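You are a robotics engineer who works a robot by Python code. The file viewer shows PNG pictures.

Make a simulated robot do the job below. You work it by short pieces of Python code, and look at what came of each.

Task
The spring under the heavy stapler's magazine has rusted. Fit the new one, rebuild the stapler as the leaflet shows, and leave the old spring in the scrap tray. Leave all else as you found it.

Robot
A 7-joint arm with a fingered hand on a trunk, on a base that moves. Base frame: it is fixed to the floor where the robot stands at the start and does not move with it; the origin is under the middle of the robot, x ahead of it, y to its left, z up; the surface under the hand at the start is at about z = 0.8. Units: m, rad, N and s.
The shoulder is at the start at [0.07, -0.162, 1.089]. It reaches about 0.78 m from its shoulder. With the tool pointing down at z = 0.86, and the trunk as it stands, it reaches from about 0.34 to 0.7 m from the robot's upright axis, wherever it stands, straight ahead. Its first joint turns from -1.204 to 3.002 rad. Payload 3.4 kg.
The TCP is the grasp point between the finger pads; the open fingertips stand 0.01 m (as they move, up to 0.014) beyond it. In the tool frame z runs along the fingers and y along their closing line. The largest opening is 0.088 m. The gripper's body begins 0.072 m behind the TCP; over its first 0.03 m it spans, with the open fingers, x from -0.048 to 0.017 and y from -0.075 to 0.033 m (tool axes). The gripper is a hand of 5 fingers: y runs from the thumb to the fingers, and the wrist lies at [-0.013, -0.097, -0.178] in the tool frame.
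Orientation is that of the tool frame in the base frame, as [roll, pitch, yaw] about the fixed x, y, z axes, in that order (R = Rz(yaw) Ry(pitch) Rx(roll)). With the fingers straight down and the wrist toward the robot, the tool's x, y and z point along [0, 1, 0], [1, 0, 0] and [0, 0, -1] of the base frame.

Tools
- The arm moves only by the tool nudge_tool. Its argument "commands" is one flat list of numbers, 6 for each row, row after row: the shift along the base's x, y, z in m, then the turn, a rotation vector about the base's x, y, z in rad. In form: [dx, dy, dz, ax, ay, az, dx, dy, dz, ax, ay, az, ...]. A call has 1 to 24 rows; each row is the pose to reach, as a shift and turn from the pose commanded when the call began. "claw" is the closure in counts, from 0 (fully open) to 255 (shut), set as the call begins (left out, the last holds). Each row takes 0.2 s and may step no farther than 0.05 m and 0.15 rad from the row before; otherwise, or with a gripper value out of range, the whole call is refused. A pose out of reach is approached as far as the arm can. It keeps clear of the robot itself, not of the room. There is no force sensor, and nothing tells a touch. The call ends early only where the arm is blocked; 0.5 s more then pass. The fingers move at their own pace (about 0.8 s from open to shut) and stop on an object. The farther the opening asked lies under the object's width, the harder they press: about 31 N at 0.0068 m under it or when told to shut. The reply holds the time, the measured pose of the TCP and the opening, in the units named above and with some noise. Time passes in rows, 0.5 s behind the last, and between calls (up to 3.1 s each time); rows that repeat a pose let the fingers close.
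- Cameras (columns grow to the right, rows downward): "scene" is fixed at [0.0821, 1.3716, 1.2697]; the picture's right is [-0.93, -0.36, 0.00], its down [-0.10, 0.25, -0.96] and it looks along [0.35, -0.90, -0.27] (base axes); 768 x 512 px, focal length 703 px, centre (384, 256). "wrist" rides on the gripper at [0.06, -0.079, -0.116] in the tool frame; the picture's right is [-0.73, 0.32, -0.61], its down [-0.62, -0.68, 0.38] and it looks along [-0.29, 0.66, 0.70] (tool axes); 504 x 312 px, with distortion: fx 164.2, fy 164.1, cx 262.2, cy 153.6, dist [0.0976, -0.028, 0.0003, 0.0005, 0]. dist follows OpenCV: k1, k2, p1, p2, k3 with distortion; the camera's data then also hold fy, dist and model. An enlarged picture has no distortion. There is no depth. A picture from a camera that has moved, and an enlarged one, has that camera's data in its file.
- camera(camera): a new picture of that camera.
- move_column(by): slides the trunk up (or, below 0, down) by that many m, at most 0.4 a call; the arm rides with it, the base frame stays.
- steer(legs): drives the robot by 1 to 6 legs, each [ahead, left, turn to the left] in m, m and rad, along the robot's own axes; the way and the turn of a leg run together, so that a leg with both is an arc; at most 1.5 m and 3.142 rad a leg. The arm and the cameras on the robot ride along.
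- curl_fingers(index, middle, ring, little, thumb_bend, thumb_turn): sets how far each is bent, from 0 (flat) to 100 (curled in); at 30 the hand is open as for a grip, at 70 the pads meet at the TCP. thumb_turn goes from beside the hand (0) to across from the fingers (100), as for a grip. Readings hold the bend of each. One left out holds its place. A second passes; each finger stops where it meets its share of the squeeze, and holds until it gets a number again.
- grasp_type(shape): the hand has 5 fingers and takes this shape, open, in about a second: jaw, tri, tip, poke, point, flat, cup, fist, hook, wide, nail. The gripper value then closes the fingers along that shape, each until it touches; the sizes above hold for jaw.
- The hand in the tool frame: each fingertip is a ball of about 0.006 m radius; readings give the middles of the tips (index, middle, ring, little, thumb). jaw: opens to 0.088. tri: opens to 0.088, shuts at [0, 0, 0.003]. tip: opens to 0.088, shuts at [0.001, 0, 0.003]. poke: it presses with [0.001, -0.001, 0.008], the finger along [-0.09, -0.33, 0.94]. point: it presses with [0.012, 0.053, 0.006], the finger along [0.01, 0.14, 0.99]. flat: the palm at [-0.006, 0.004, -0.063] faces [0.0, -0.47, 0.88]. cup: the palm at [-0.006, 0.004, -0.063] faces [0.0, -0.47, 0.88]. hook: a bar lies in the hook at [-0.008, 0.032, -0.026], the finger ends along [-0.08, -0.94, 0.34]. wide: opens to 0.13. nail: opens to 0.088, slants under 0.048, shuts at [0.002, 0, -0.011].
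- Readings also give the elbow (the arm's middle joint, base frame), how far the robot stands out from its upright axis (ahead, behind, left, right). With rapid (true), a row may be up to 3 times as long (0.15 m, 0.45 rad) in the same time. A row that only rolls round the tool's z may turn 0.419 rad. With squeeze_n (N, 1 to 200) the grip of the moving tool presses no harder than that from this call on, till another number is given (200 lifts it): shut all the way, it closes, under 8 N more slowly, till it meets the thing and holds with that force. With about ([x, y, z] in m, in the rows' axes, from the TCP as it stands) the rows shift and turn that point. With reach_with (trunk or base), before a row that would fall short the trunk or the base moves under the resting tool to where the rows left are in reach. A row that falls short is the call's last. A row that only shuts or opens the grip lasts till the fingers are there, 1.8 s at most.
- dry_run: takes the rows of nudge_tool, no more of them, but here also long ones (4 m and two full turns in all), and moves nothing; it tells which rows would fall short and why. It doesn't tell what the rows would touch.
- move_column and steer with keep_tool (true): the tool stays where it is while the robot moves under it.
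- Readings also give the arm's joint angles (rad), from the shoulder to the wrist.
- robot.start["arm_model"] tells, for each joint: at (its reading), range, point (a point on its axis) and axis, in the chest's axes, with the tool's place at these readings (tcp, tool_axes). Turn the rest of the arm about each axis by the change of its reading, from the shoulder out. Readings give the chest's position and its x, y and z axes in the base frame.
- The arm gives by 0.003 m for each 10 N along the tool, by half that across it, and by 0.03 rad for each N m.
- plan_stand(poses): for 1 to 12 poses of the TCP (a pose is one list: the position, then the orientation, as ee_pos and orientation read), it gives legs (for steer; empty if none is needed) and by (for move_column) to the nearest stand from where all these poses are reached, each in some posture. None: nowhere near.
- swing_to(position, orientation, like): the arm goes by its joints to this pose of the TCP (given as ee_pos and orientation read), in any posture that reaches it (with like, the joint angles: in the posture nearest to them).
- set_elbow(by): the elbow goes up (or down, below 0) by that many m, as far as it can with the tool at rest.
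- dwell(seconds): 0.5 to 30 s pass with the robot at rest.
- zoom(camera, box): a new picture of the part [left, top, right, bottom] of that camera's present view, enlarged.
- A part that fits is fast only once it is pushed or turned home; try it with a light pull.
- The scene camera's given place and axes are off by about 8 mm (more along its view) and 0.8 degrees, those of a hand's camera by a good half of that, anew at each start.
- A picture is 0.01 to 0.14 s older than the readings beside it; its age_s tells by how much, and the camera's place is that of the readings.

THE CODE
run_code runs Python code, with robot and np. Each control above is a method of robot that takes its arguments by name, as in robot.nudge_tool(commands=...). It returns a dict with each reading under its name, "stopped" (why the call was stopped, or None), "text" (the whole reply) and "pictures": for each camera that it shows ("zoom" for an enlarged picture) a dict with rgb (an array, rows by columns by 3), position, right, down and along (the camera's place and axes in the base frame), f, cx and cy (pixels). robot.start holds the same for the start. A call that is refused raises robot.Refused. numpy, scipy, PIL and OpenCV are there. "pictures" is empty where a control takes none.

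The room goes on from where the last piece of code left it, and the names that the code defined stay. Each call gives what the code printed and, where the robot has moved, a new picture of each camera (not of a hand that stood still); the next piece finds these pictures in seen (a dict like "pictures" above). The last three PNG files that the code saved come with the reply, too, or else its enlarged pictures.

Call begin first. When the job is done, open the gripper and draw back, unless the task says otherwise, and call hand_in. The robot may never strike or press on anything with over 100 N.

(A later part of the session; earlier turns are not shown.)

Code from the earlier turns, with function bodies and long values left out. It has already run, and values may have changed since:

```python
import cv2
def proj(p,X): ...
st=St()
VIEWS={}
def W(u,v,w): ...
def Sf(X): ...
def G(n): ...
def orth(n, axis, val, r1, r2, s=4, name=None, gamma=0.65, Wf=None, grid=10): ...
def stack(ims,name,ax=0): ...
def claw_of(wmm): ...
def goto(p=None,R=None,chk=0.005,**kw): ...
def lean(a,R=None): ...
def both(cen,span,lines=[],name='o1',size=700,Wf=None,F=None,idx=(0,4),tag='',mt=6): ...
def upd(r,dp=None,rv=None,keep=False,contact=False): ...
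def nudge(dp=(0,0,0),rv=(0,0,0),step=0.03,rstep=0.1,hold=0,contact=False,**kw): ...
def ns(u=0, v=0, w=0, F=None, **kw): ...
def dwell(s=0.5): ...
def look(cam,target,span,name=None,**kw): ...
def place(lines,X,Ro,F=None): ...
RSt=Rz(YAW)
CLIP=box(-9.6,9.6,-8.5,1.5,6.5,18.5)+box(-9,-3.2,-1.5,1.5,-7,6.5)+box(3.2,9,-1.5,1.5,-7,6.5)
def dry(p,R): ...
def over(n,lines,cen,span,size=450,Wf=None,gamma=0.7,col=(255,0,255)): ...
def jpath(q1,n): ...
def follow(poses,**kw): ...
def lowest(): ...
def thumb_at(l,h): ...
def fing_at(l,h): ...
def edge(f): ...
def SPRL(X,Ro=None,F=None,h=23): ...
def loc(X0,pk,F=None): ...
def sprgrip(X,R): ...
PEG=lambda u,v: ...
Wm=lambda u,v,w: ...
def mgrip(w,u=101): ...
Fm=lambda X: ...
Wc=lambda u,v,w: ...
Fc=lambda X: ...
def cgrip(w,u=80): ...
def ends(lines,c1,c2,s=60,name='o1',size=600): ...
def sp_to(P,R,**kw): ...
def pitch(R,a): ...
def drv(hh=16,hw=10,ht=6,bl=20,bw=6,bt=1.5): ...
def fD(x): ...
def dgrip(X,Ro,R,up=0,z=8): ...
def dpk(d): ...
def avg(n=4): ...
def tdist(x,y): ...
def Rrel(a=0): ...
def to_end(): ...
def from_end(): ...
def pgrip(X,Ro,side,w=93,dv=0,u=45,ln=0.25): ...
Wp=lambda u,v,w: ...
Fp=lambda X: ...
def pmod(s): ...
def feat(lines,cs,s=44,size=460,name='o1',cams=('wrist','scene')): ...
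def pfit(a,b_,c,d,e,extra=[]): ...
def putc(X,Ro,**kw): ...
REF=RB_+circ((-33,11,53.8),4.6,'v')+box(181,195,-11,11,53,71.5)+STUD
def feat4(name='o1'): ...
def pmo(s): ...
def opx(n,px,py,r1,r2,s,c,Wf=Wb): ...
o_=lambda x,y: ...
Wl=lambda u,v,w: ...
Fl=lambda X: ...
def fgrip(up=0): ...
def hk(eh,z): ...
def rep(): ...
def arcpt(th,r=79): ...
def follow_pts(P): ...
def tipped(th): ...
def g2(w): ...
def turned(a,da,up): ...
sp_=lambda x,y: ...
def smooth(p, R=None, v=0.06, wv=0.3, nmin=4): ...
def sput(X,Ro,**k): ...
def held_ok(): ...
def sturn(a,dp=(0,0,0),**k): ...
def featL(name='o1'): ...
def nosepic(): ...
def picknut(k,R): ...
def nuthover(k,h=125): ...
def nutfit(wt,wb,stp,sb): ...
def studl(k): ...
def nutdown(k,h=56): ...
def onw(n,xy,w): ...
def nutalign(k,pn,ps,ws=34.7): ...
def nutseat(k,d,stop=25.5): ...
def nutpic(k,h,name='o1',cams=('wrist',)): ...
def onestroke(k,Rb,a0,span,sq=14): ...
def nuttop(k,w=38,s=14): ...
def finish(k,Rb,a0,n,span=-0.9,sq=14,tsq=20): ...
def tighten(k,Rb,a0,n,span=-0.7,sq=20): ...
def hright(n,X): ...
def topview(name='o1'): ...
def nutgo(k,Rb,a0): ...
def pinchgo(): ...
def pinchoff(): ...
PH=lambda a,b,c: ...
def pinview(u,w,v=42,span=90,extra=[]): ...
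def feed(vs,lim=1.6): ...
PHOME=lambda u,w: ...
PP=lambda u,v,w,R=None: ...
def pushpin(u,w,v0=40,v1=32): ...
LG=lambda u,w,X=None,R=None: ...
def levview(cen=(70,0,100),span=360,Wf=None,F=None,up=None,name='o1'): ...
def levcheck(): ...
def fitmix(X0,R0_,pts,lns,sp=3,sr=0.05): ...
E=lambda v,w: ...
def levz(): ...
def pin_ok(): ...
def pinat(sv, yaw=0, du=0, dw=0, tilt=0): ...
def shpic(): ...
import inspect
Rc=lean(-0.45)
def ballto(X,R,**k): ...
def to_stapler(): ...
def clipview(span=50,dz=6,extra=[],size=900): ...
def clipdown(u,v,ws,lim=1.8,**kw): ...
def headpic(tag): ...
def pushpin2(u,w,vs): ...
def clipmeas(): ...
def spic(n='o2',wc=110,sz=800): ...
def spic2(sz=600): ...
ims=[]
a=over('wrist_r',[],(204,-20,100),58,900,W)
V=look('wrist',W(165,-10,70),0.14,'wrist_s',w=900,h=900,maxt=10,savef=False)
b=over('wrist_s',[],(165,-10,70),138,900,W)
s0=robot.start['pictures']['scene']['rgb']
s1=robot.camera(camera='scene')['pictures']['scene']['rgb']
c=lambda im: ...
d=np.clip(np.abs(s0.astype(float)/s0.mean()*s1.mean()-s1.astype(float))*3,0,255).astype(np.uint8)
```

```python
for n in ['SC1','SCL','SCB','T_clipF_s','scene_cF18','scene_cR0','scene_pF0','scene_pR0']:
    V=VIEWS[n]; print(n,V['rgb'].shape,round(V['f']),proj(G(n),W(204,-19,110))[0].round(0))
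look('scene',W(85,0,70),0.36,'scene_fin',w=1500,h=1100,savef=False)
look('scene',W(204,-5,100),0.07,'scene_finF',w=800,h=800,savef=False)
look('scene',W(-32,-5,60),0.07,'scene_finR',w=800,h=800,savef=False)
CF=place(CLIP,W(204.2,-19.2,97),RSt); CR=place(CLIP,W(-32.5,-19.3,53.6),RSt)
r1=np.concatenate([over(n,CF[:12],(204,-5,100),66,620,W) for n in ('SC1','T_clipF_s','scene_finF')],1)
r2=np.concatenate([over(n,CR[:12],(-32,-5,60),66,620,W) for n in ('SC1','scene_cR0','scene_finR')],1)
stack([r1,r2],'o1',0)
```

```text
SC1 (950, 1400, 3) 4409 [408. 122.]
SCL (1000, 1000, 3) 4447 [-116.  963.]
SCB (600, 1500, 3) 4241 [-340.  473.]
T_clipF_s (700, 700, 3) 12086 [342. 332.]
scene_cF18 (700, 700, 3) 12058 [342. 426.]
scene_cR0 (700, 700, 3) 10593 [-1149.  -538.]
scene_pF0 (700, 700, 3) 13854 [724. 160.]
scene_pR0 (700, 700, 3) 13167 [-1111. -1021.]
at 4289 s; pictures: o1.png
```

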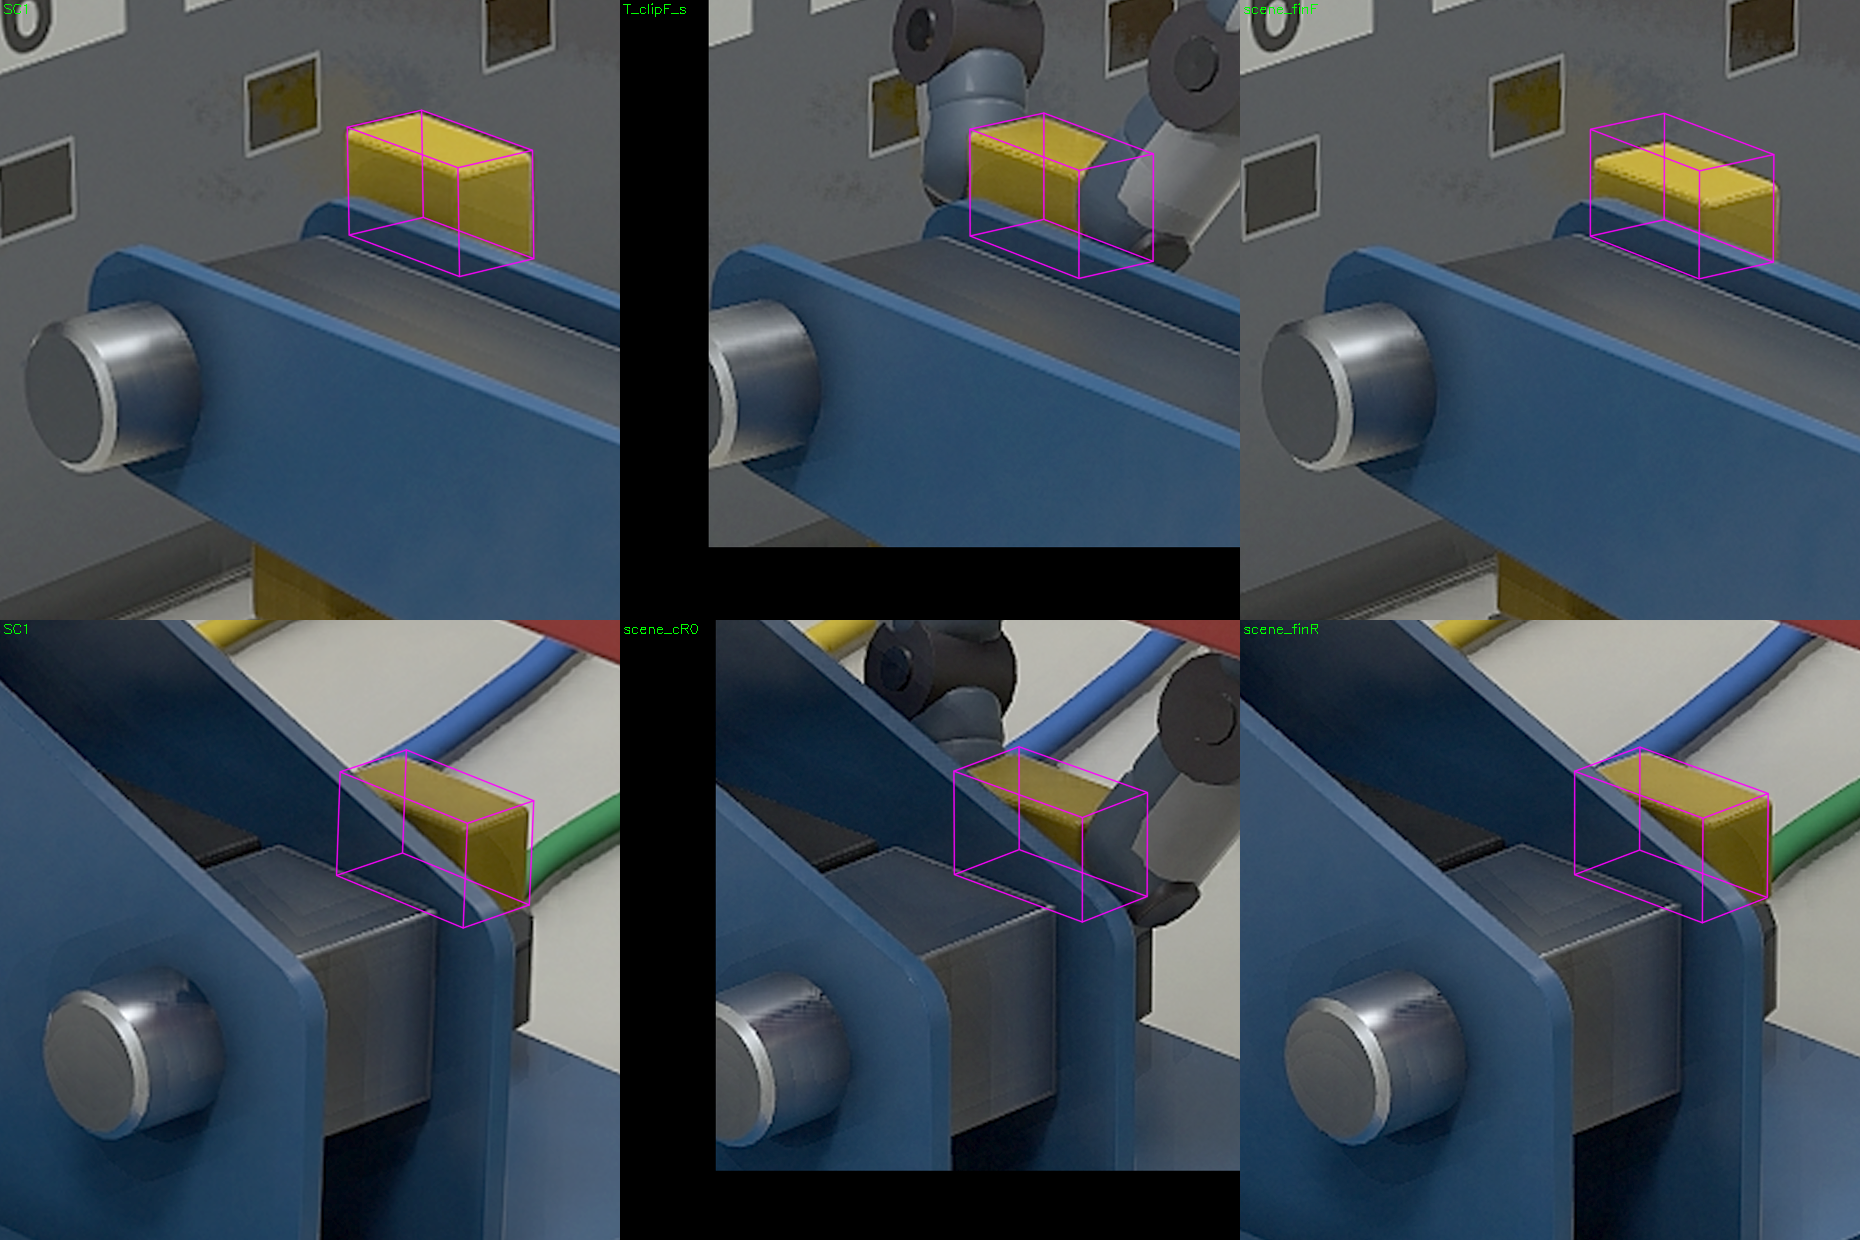

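```python
R_=lean(-0.85)
print(dry(PP(225,-95,95,R_),R_))
goto(PP(190,-90,190,Rc),Rc); goto(PP(228,-95,110,lean(-0.6)),lean(-0.6),step=0.015); print(st.q)
goto(PP(235,-85,85,R_),R_,step=0.012); print(st.q, st.r['elbow'])
V=look('wrist',W(204,-20,100),0.05,'wrist_r',w=900,h=900,maxt=10,savef=False); print('cam',Sf(V['position']).round(1))
a=over('wrist_r',[],(204,-20,100),48,900,W); b=over('wrist_r',CF+PHOME(204.2,97),(204,-20,100),48,900,W)
stack([a,b],'o1',1)
```

```text
would fall short: row 1 (row 1: the arm is stretched; short by 0.029 m and 0.052 rad; the last pose is in reach with the trunk moved by -0.1 m; with reach_with the robot looks for a place from which the rows are in reach)
fingertips at the last pose, as now bent (base frame): [[0.72, 0.286, 0.894], [0.687, 0.259, 0.917], [0.679, 0.247, 0.911], [0.675, 0.237, 0.908], [0.684, 0.299, 0.894]]
[ 0.995  0.644 -1.154  0.187  2.407 -0.829 -0.679]
SHORT [-9.1366 -4.8318 26.2613] 0.24914114777540206
time_s: 4293.0
ee_pos: [0.7049, 0.2924, 0.9133]
orientation: [3.136, -0.602, 1.229]
grip_width: 0.0265
shape: tip
bend: [57.0, 93.0, 95.0, 96.0, 59.0, 100.0]
fingertips: [[0.0005, 0.0183, 0.0036], [-0.0064, -0.0034, -0.04], [-0.0209, -0.0063, -0.0459], [-0.0299, -0.0058, -0.0513], [0.0007, -0.0195, 0.0032]]
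joint angles: [0.99, 0.644, -1.145, 0.19, 2.414, -0.827, -0.686]
elbow: [0.4043, 0.3903, 1.1693]
out of reach, approached as far as the arm can: row 1 (row 1: the arm is stretched; short by 0.009 m and 0.07 rad)
joints allow a turn about the tool's z of: [0.0, 0.0]
trunk travel left (down, up): [-0.787, 0.153]
robot x, y, heading: [0.1573, 0.7518, -0.13]
stands out: [0.644, 0.261, 0.261, 0.524]
chest position: [0.1547, 0.7458, 1.301]
chest axes: [[0.9915, -0.13, -0.0009], [0.13, 0.9915, 0.0022], [0.0006, -0.0023, 1.0]]
Traceback (most recent call last):
  File "code475", line 4, in <module>
    goto(PP(235,-85,85,R_),R_,step=0.012); print(st.q, st.r['elbow'])
    ~~~~^^^^^^^^^^^^^^^^^^^^^^^^^^^^^^^^^
  File "code29", line 9, in goto
    print('SHORT',(st.p-p)*1000,er); print(r['text']); raise Short()
                                                       ^^^^^^^^^^^^^
Short
at 4293 s; pictures: scene, wrist
```

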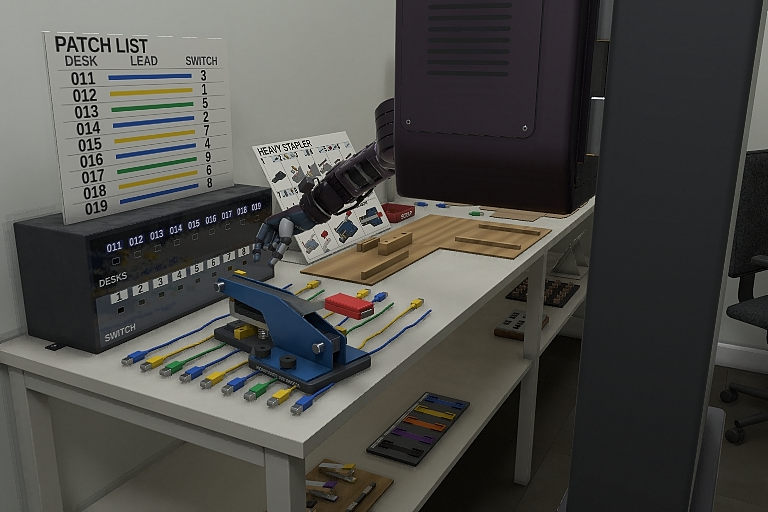

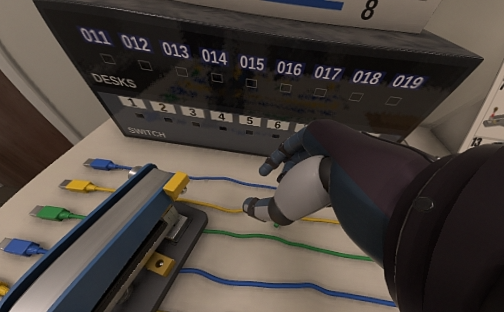

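```python
Vold=VIEWS['wrist_r']; VIEWS['wrist_r0']=Vold
V=look('wrist',W(204,-20,100),0.05,'wrist_r',w=900,h=900,maxt=10,savef=False); print('cam',Sf(V['position']).round(1))
a=over('wrist_r',[],(204,-20,100),48,800,W); b=over('wrist_r',CF+PHOME(204.2,97),(204,-20,100),48,800,W)
stack([a,b],'o1',1)
stack([spic2(),over('wrist_r0',CF+PHOME(204.2,97),(204,-20,100),48,600,W)],'o2',1)
```

```text
cam [ 146.3 -113.8  247.3]
at 4293 s; pictures: o1.png, o2.png
```

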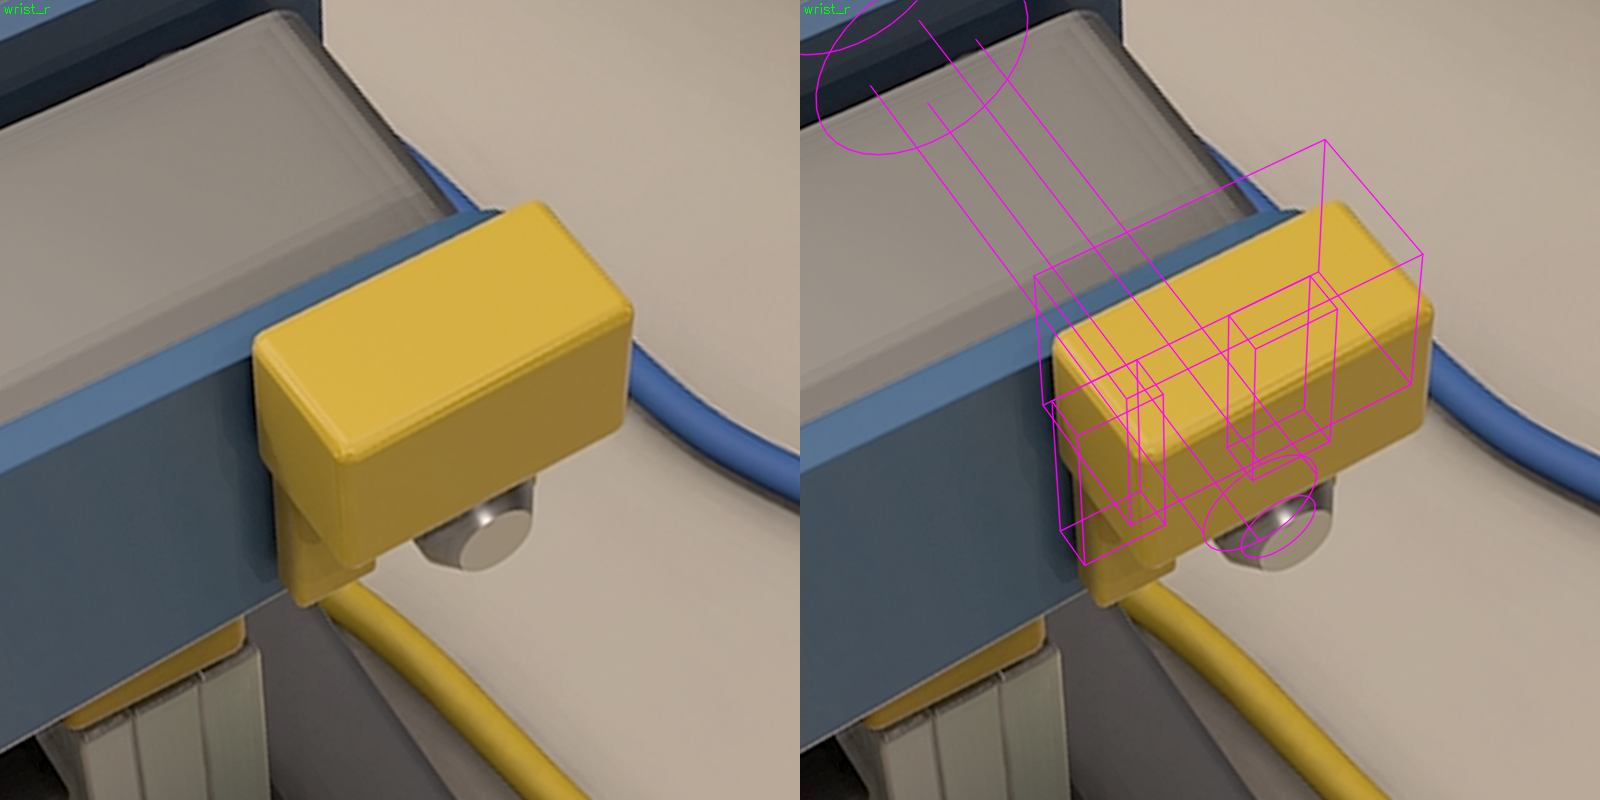

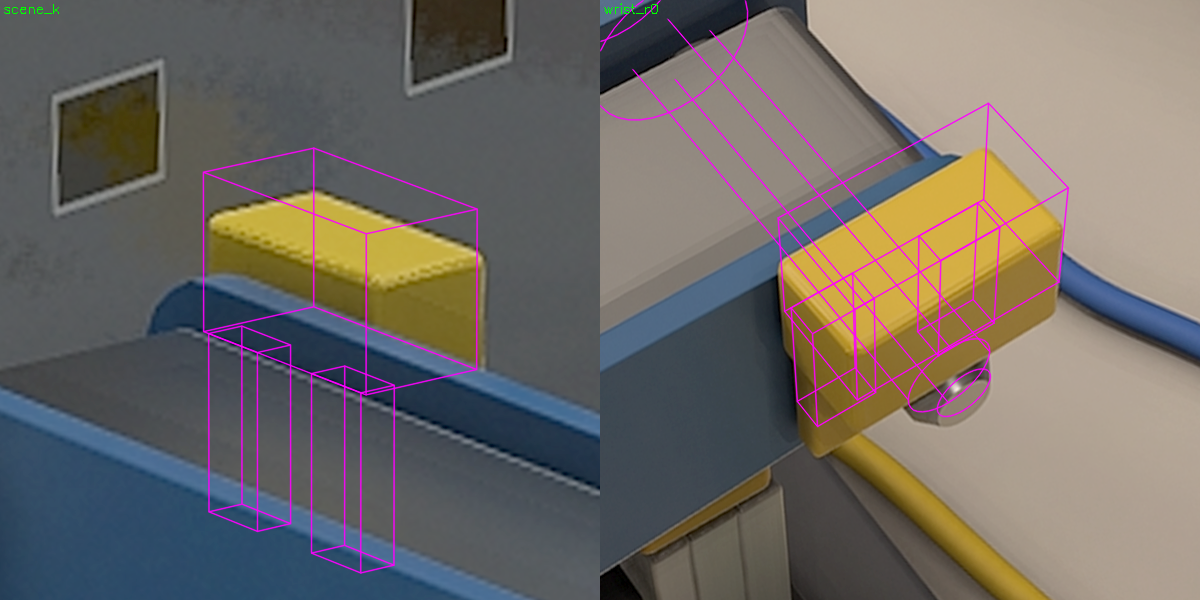

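```python
goto(PP(200,-70,150,Rc),Rc,step=0.015); print(st.q)
upd(robot.grasp_type(shape='poke'),keep=True)
T=np.array(st.r['fingertips']); print((T*1000).round(1))
Rk=lean(-0.25)
def tipto(u,v,w,R=None,**k):
    R=Rk if R is None else R; t=np.array(st.r['fingertips'])[0]; return goto(W(u,v,w)-R@t,R,**k)
tipto(204,-23,150); tipto(204,-23,126,step=0.006,hold=2); print(st.q)
both((204,-20,115),60,place(CLIP,W(204,-19.4,93.9),RSt)[:12],idx=(0,),size=800,mt=10)
```

```text
[ 1.171  1.044 -1.67   1.148  1.953 -0.346  0.18 ]
[[  0.6   4.9   3.4]
 [ -6.9  -3.7 -34.5]
 [-20.6  -6.  -43.1]
 [-31.6  -6.5 -46.8]
 [  9.4   0.6 -31.3]]
[ 1.384  0.888 -2.039  1.23   1.171 -0.325  1.068]
at 4299 s; pictures: scene, wrist, o1.png
```

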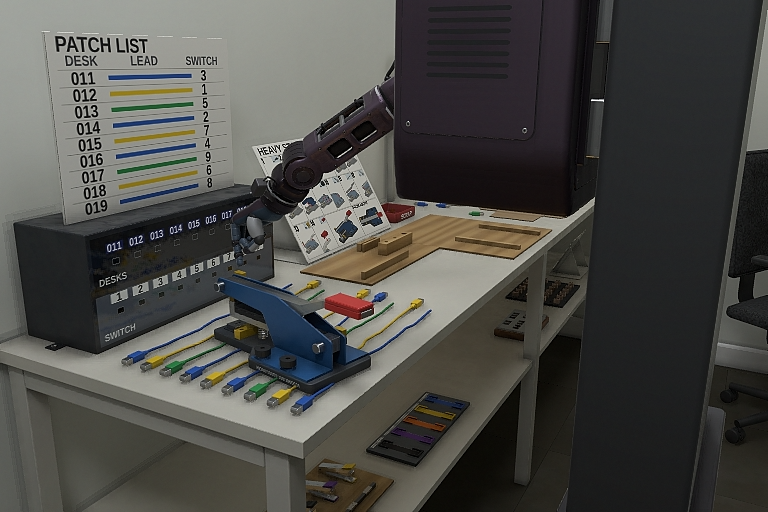

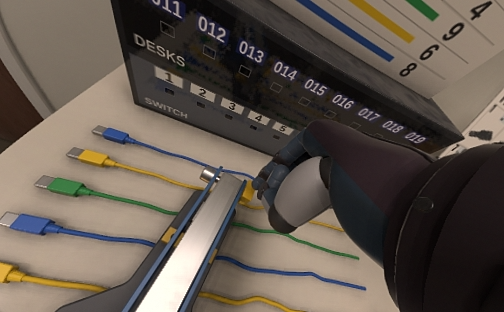

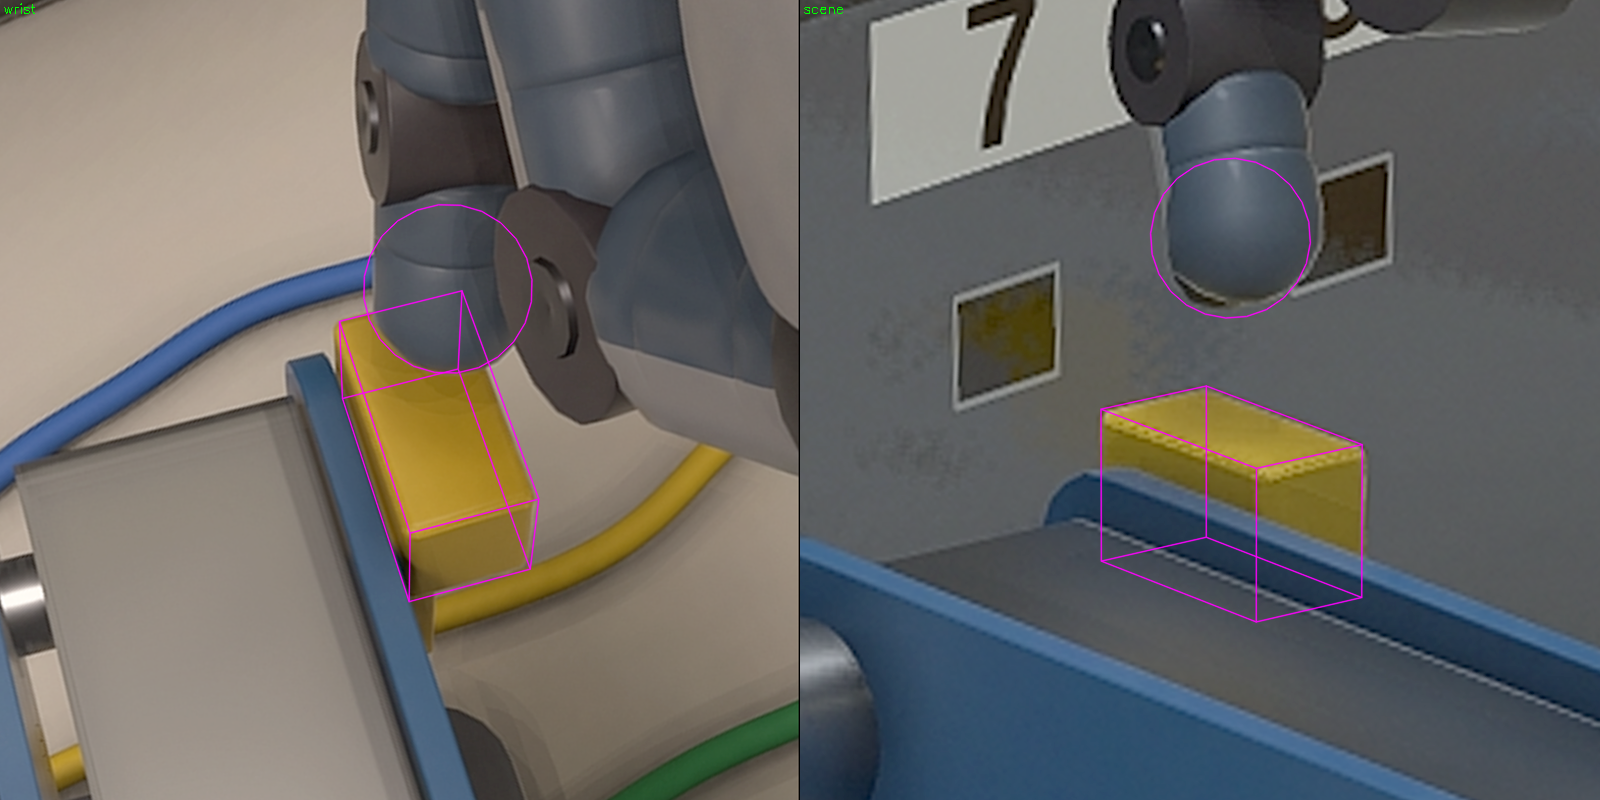

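```python
t0=np.array(st.r['fingertips'])[0]
def tipc(u,v,w):
    nudge(W(u,v,w)-(st.p+st.R@t0),step=0.001,hold=2,contact=True); print(w,(st.dev@RSt*1000).round(1),(np.array(st.r['fingertips'])[0]*1000).round(1))
ims=[]
for w in [119.5,118,117,116,115,114]:
    tipc(204.2,-22.3,w); ims.append(spic2(500))
    if (st.dev@RSt)[2]>0.0035: break
while len(ims)<6: ims.append(ims[-1]*0)
stack([np.concatenate(ims[:3],1),np.concatenate(ims[3:],1)],'o1',0)
```

```text
119.5 [-0.6  0.2  1.5] [1.6 0.9 1.9]
118 [-0.5  1.2  1.8] [1.6 0.9 1.9]
117 [-1.  -0.7  2.6] [1.8 0.7 3.2]
116 [-0.5 -0.6  3.1] [ 1.2 -2.2  2.2]
115 [-2.5 -0.1  4.6] [ 1.9 -1.5  1.6]
at 4306 s; pictures: scene, wrist, o1.png
```

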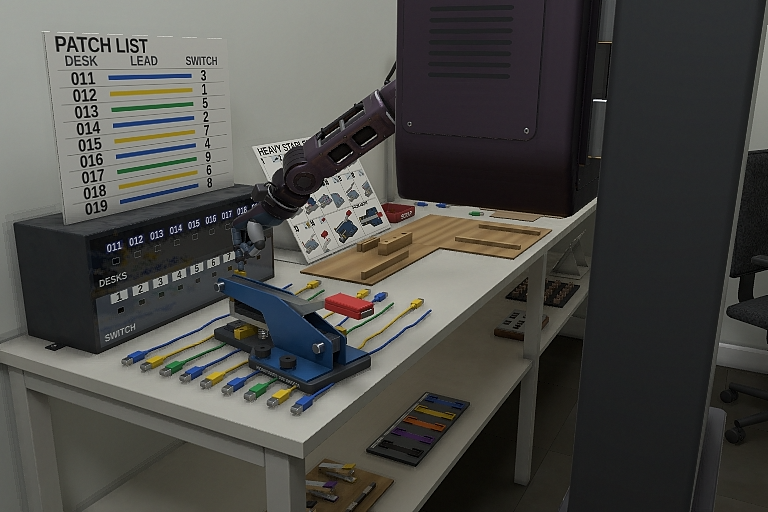

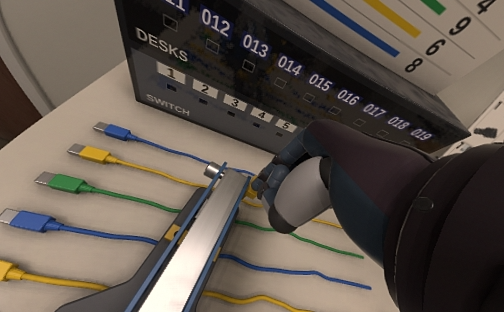

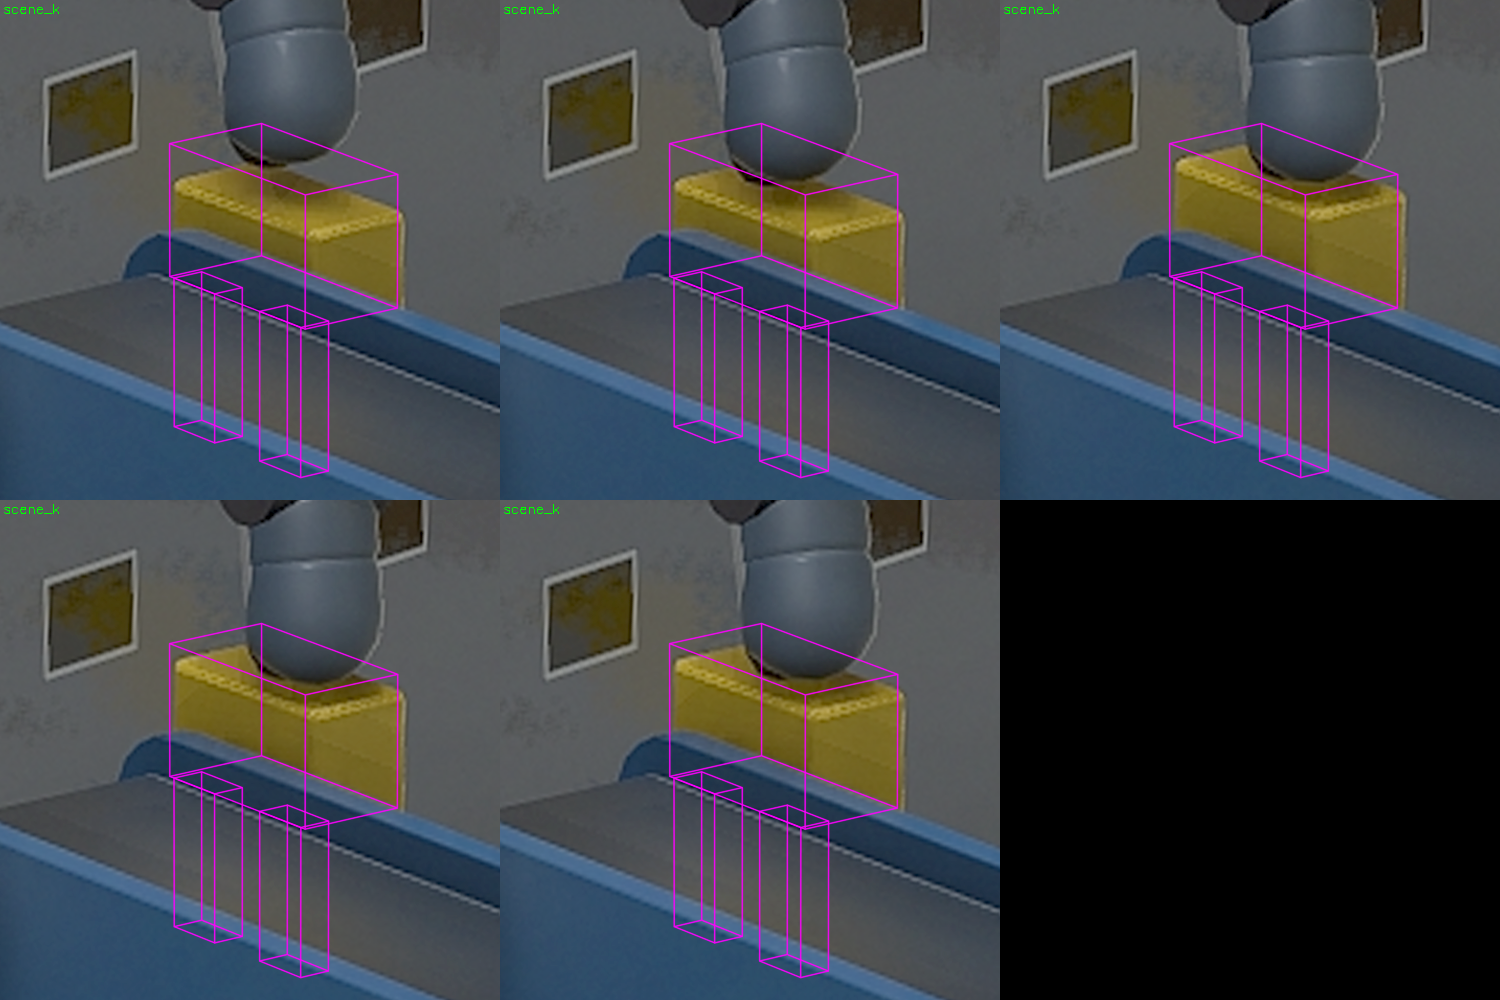

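```python
ims=[]
for w in [118,121]:
    tipc(204.2,-22.3,w); ims.append(spic2(500))
ns(0,0,15,step=0.005); ims.append(spic2(500)); dwell(3); ims.append(spic2(500)); dwell(10); ims.append(spic2(500)); dwell(20); ims.append(spic2(500))
stack([np.concatenate(ims[:3],1),np.concatenate(ims[3:],1)],'o1',0)
```

```text
118 [-2.5 -0.7  3. ] [1.8 1.3 3.4]
121 [-0.9  0.5  2.2] [1.4 7.  3.7]
at 4343 s; pictures: scene, wrist, o1.png
```

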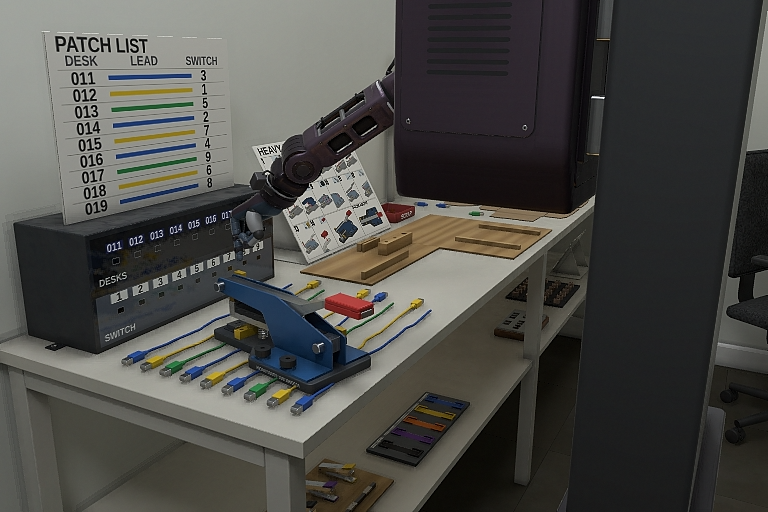

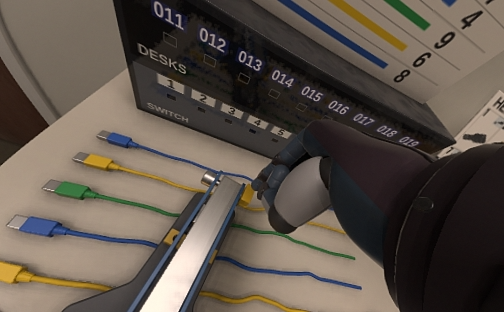

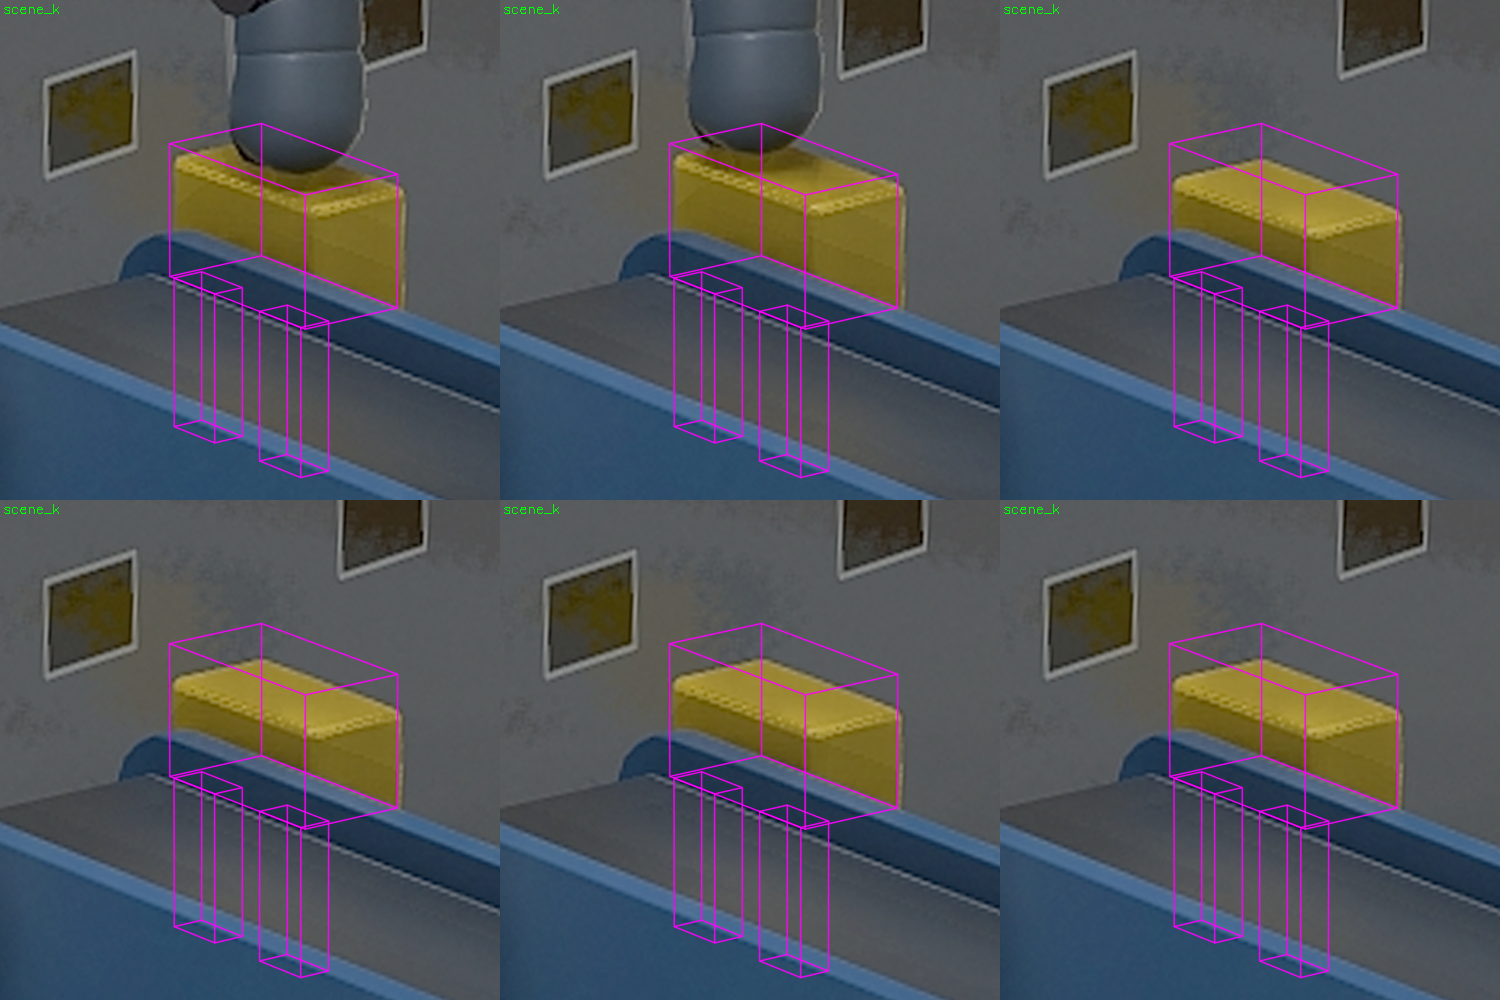

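```python
nudge(hold=1)
def noseview(name='o1'):
    V=look('wrist',W(204,-3,100),0.075,'wrist_f',w=1400,h=1400,maxt=12,savef=False); print('cam',Sf(V['position']).round(1))
    return orth('wrist_f','w',106,(180,225),(-32,32),s=16,name=name,grid=5)
goto(PP(240,-22,150,Rc),Rc,step=0.012,hold=1); print(st.q)
a=noseview(None)
# the same from before the work
print([ (n,Sf(VIEWS[n]['position']).round(0).tolist()) for n in ['S1','S2','S3','S4','C1','C2','T_clipF_w','wrist_cF18','wrist_pF0']])
b=orth('wrist_cF18','w',106,(180,225),(-32,32),s=16,grid=5)
stack([a,b],'o1',1)
```

```text
[ 1.21   0.843 -1.681  0.939  1.965 -0.387  0.19 ]
cam [158.6 -19.6 289. ]
[('S1', [-25.0, -36.0, 382.0]), ('S2', [92.0, -204.0, 320.0]), ('S3', [-2.0, 191.0, 302.0]), ('S4', [-24.0, 79.0, 381.0]), ('C1', [77.0, -128.0, 309.0]), ('C2', [-121.0, -155.0, 233.0]), ('T_clipF_w', [124.0, -20.0, 249.0]), ('wrist_cF18', [123.0, -20.0, 268.0]), ('wrist_pF0', [122.0, 138.0, 177.0])]
at 4344 s; pictures: scene, wrist, o1.png
```

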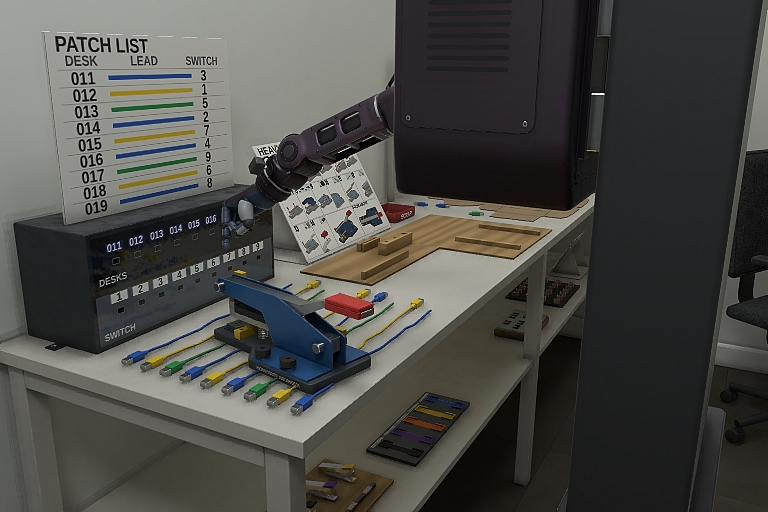

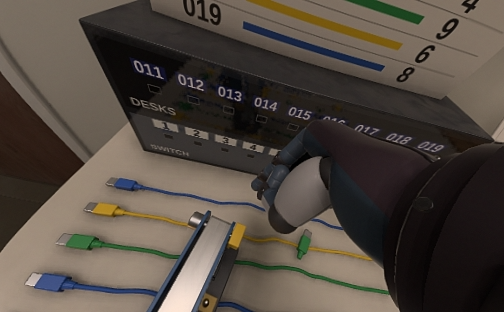

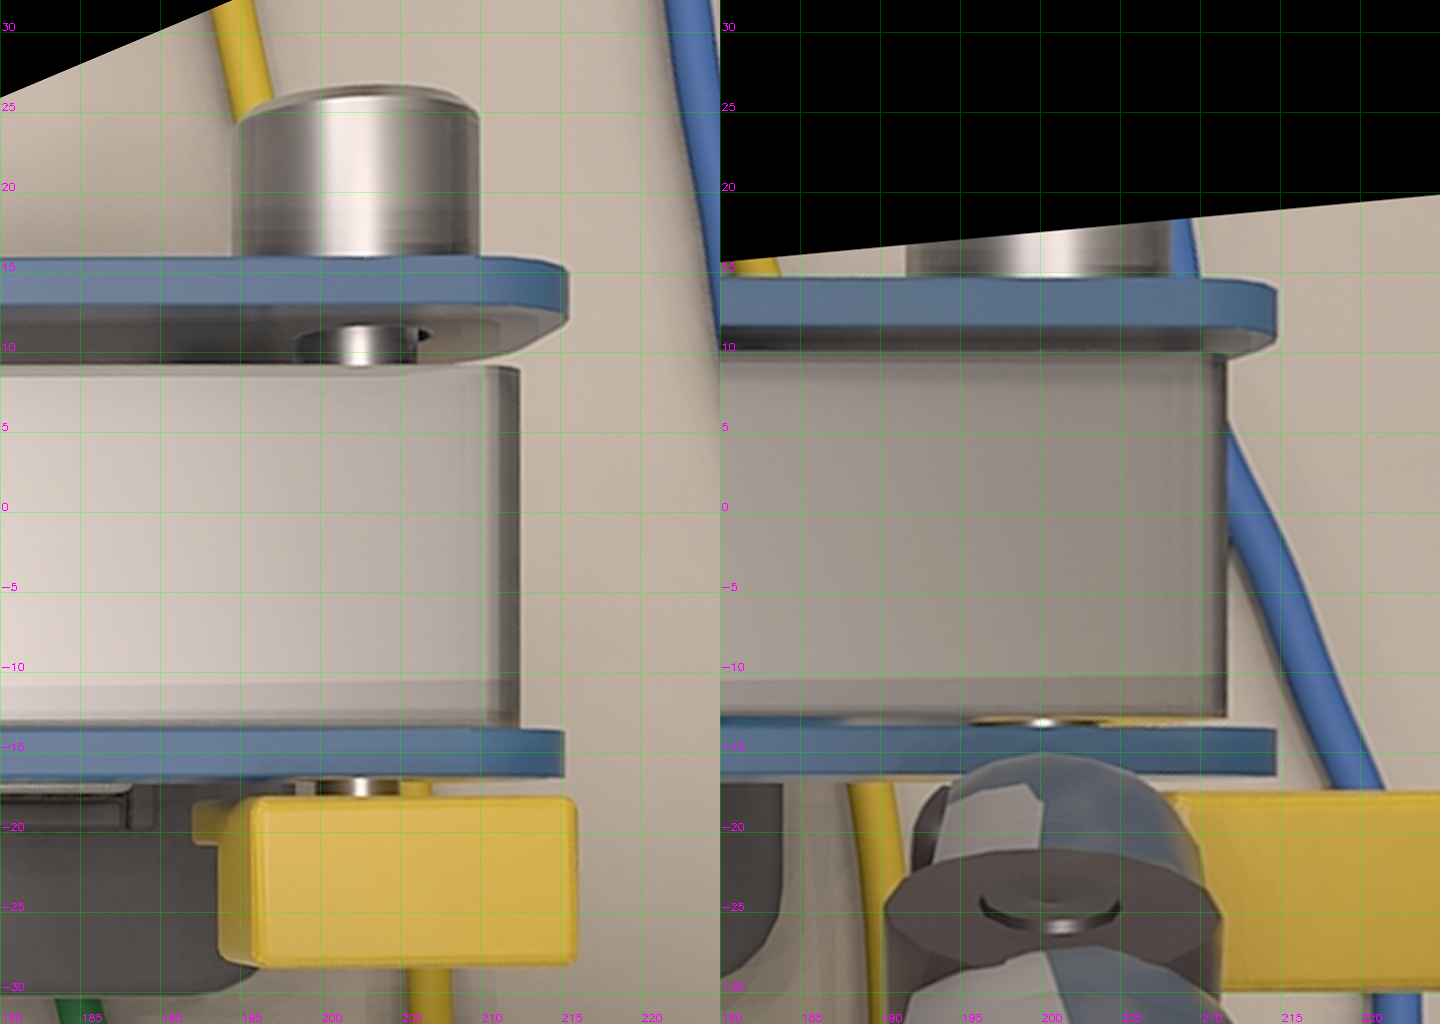

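```python
def presscyc(hold=3,ws=(119.5,118,117)):
    global t0
    tipto(204.2,-22.5,135,step=0.012); t0=np.array([0.0012,0.004,0.003])
    goto(W(204.2,-22.5,124)-Rk@t0,Rk,step=0.005,hold=1)
    ims=[spic2(500)]
    for w in ws: tipc(204.2,-22.5,w)
    ims.append(spic2(500)); nudge(hold=int(hold/0.2),contact=True); ims.append(spic2(500))
    tipc(204.2,-22.5,121); ims.append(spic2(500)); ns(0,0,12,step=0.005,contact=True); ims.append(spic2(500)); nudge(hold=15); ims.append(spic2(500))
    stack([np.concatenate(ims[:3],1),np.concatenate(ims[3:],1)],'o1',0)
presscyc(3,(119.5,118,117,116.3))
```

```text
119.5 [-0.3  0.8 -0.7] [ 1.7 -0.5  2.1]
118 [-0.1  0.9 -0.5] [ 1.7 -0.5  2.1]
117 [0.  0.9 1. ] [ 2.3 -0.8  1.9]
116.3 [-0.4  0.8  1.9] [ 2.3 -0.8  1.9]
121 [-1.6  0.  -0.2] [ 1.2 -1.1  1.8]
at 4361 s; pictures: scene, wrist, o1.png
```

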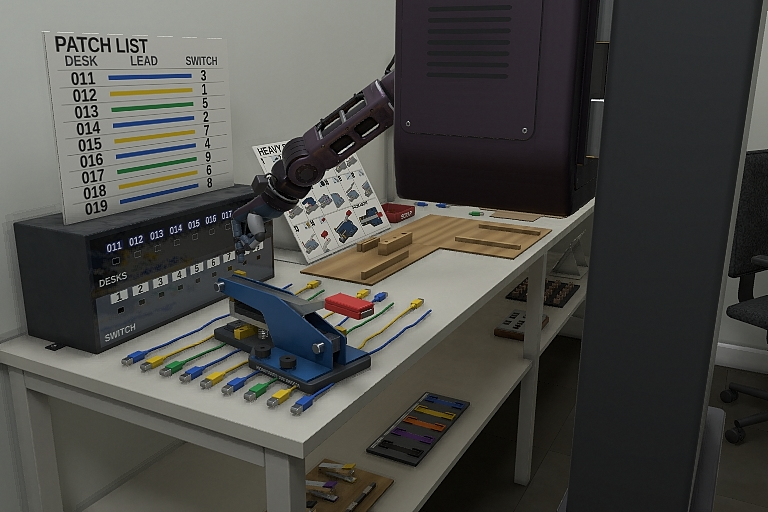

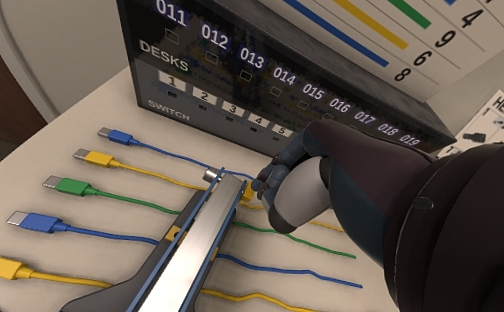

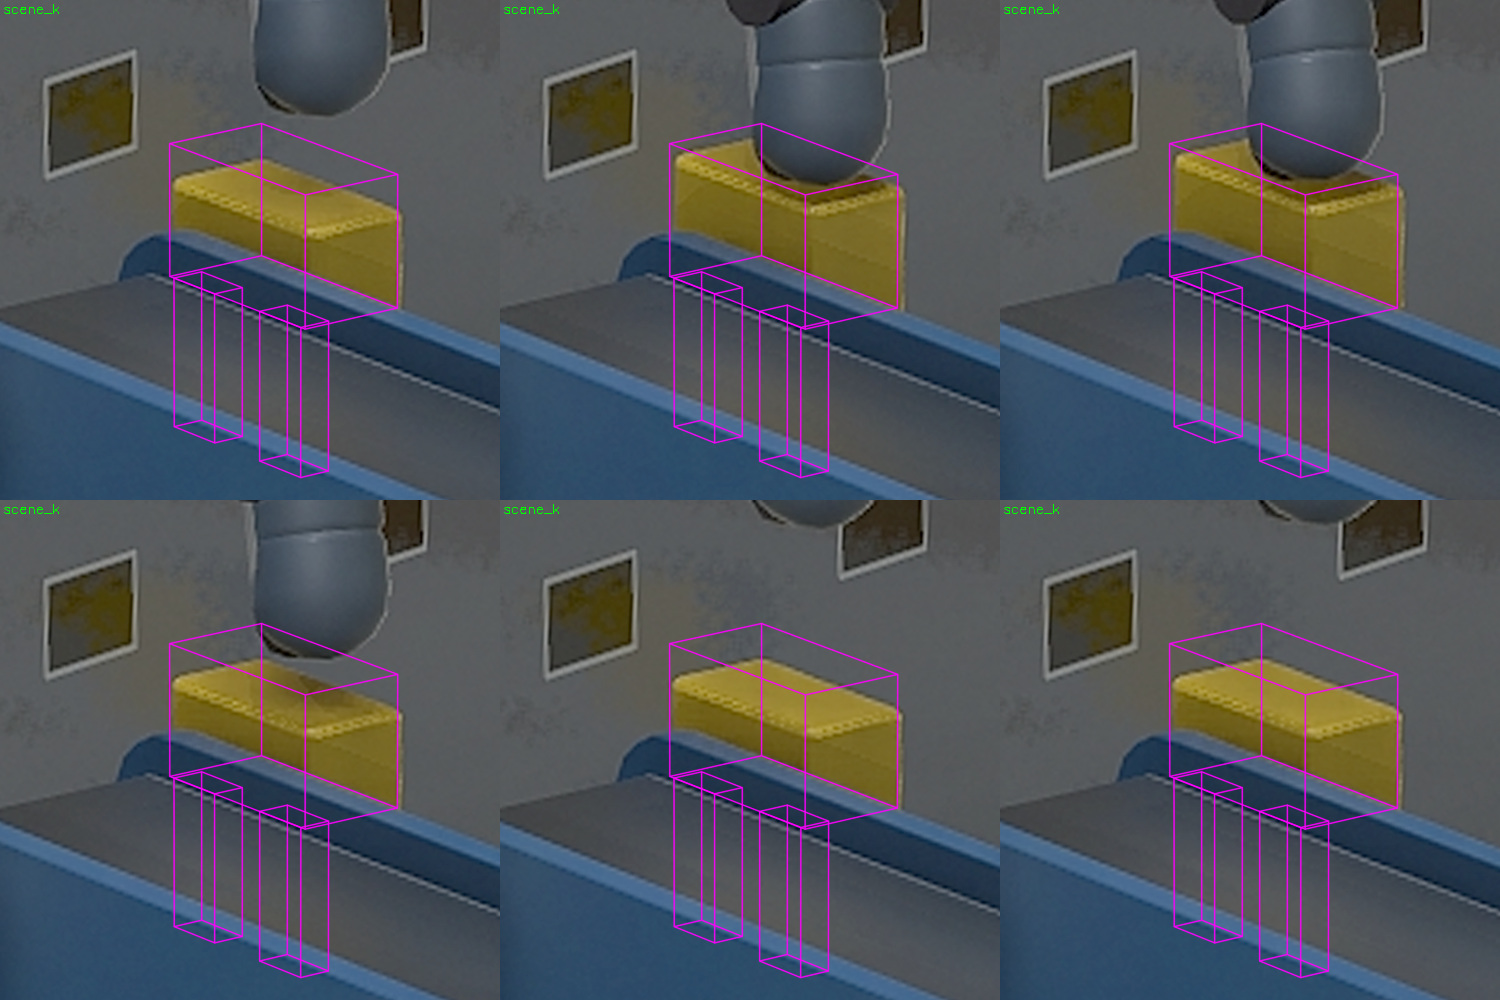

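```python
print([(n,VIEWS[n]['rgb'].shape,round(VIEWS[n]['f'])) for n in ('C1','S2','S1','T_clipF_w','wrist_cF18','scene_pF0')])
ims=[over(n,[],(204,-15,100),56,640,W) for n in ('C1','S2','wrist_r')]
ims2=[over(n,[],(204,-15,100),56,640,W) for n in ('S1','T_clipF_w','wrist_cF18')]
stack([np.concatenate(ims,1),np.concatenate(ims2,1)],'o1',0)
```

```text
[('C1', (700, 900, 3), 2389), ('S2', (900, 1300, 3), 993), ('S1', (900, 1300, 3), 890), ('T_clipF_w', (700, 700, 3), 1590), ('wrist_cF18', (700, 700, 3), 1673), ('scene_pF0', (700, 700, 3), 13854)]
at 4361 s; pictures: o1.png
```

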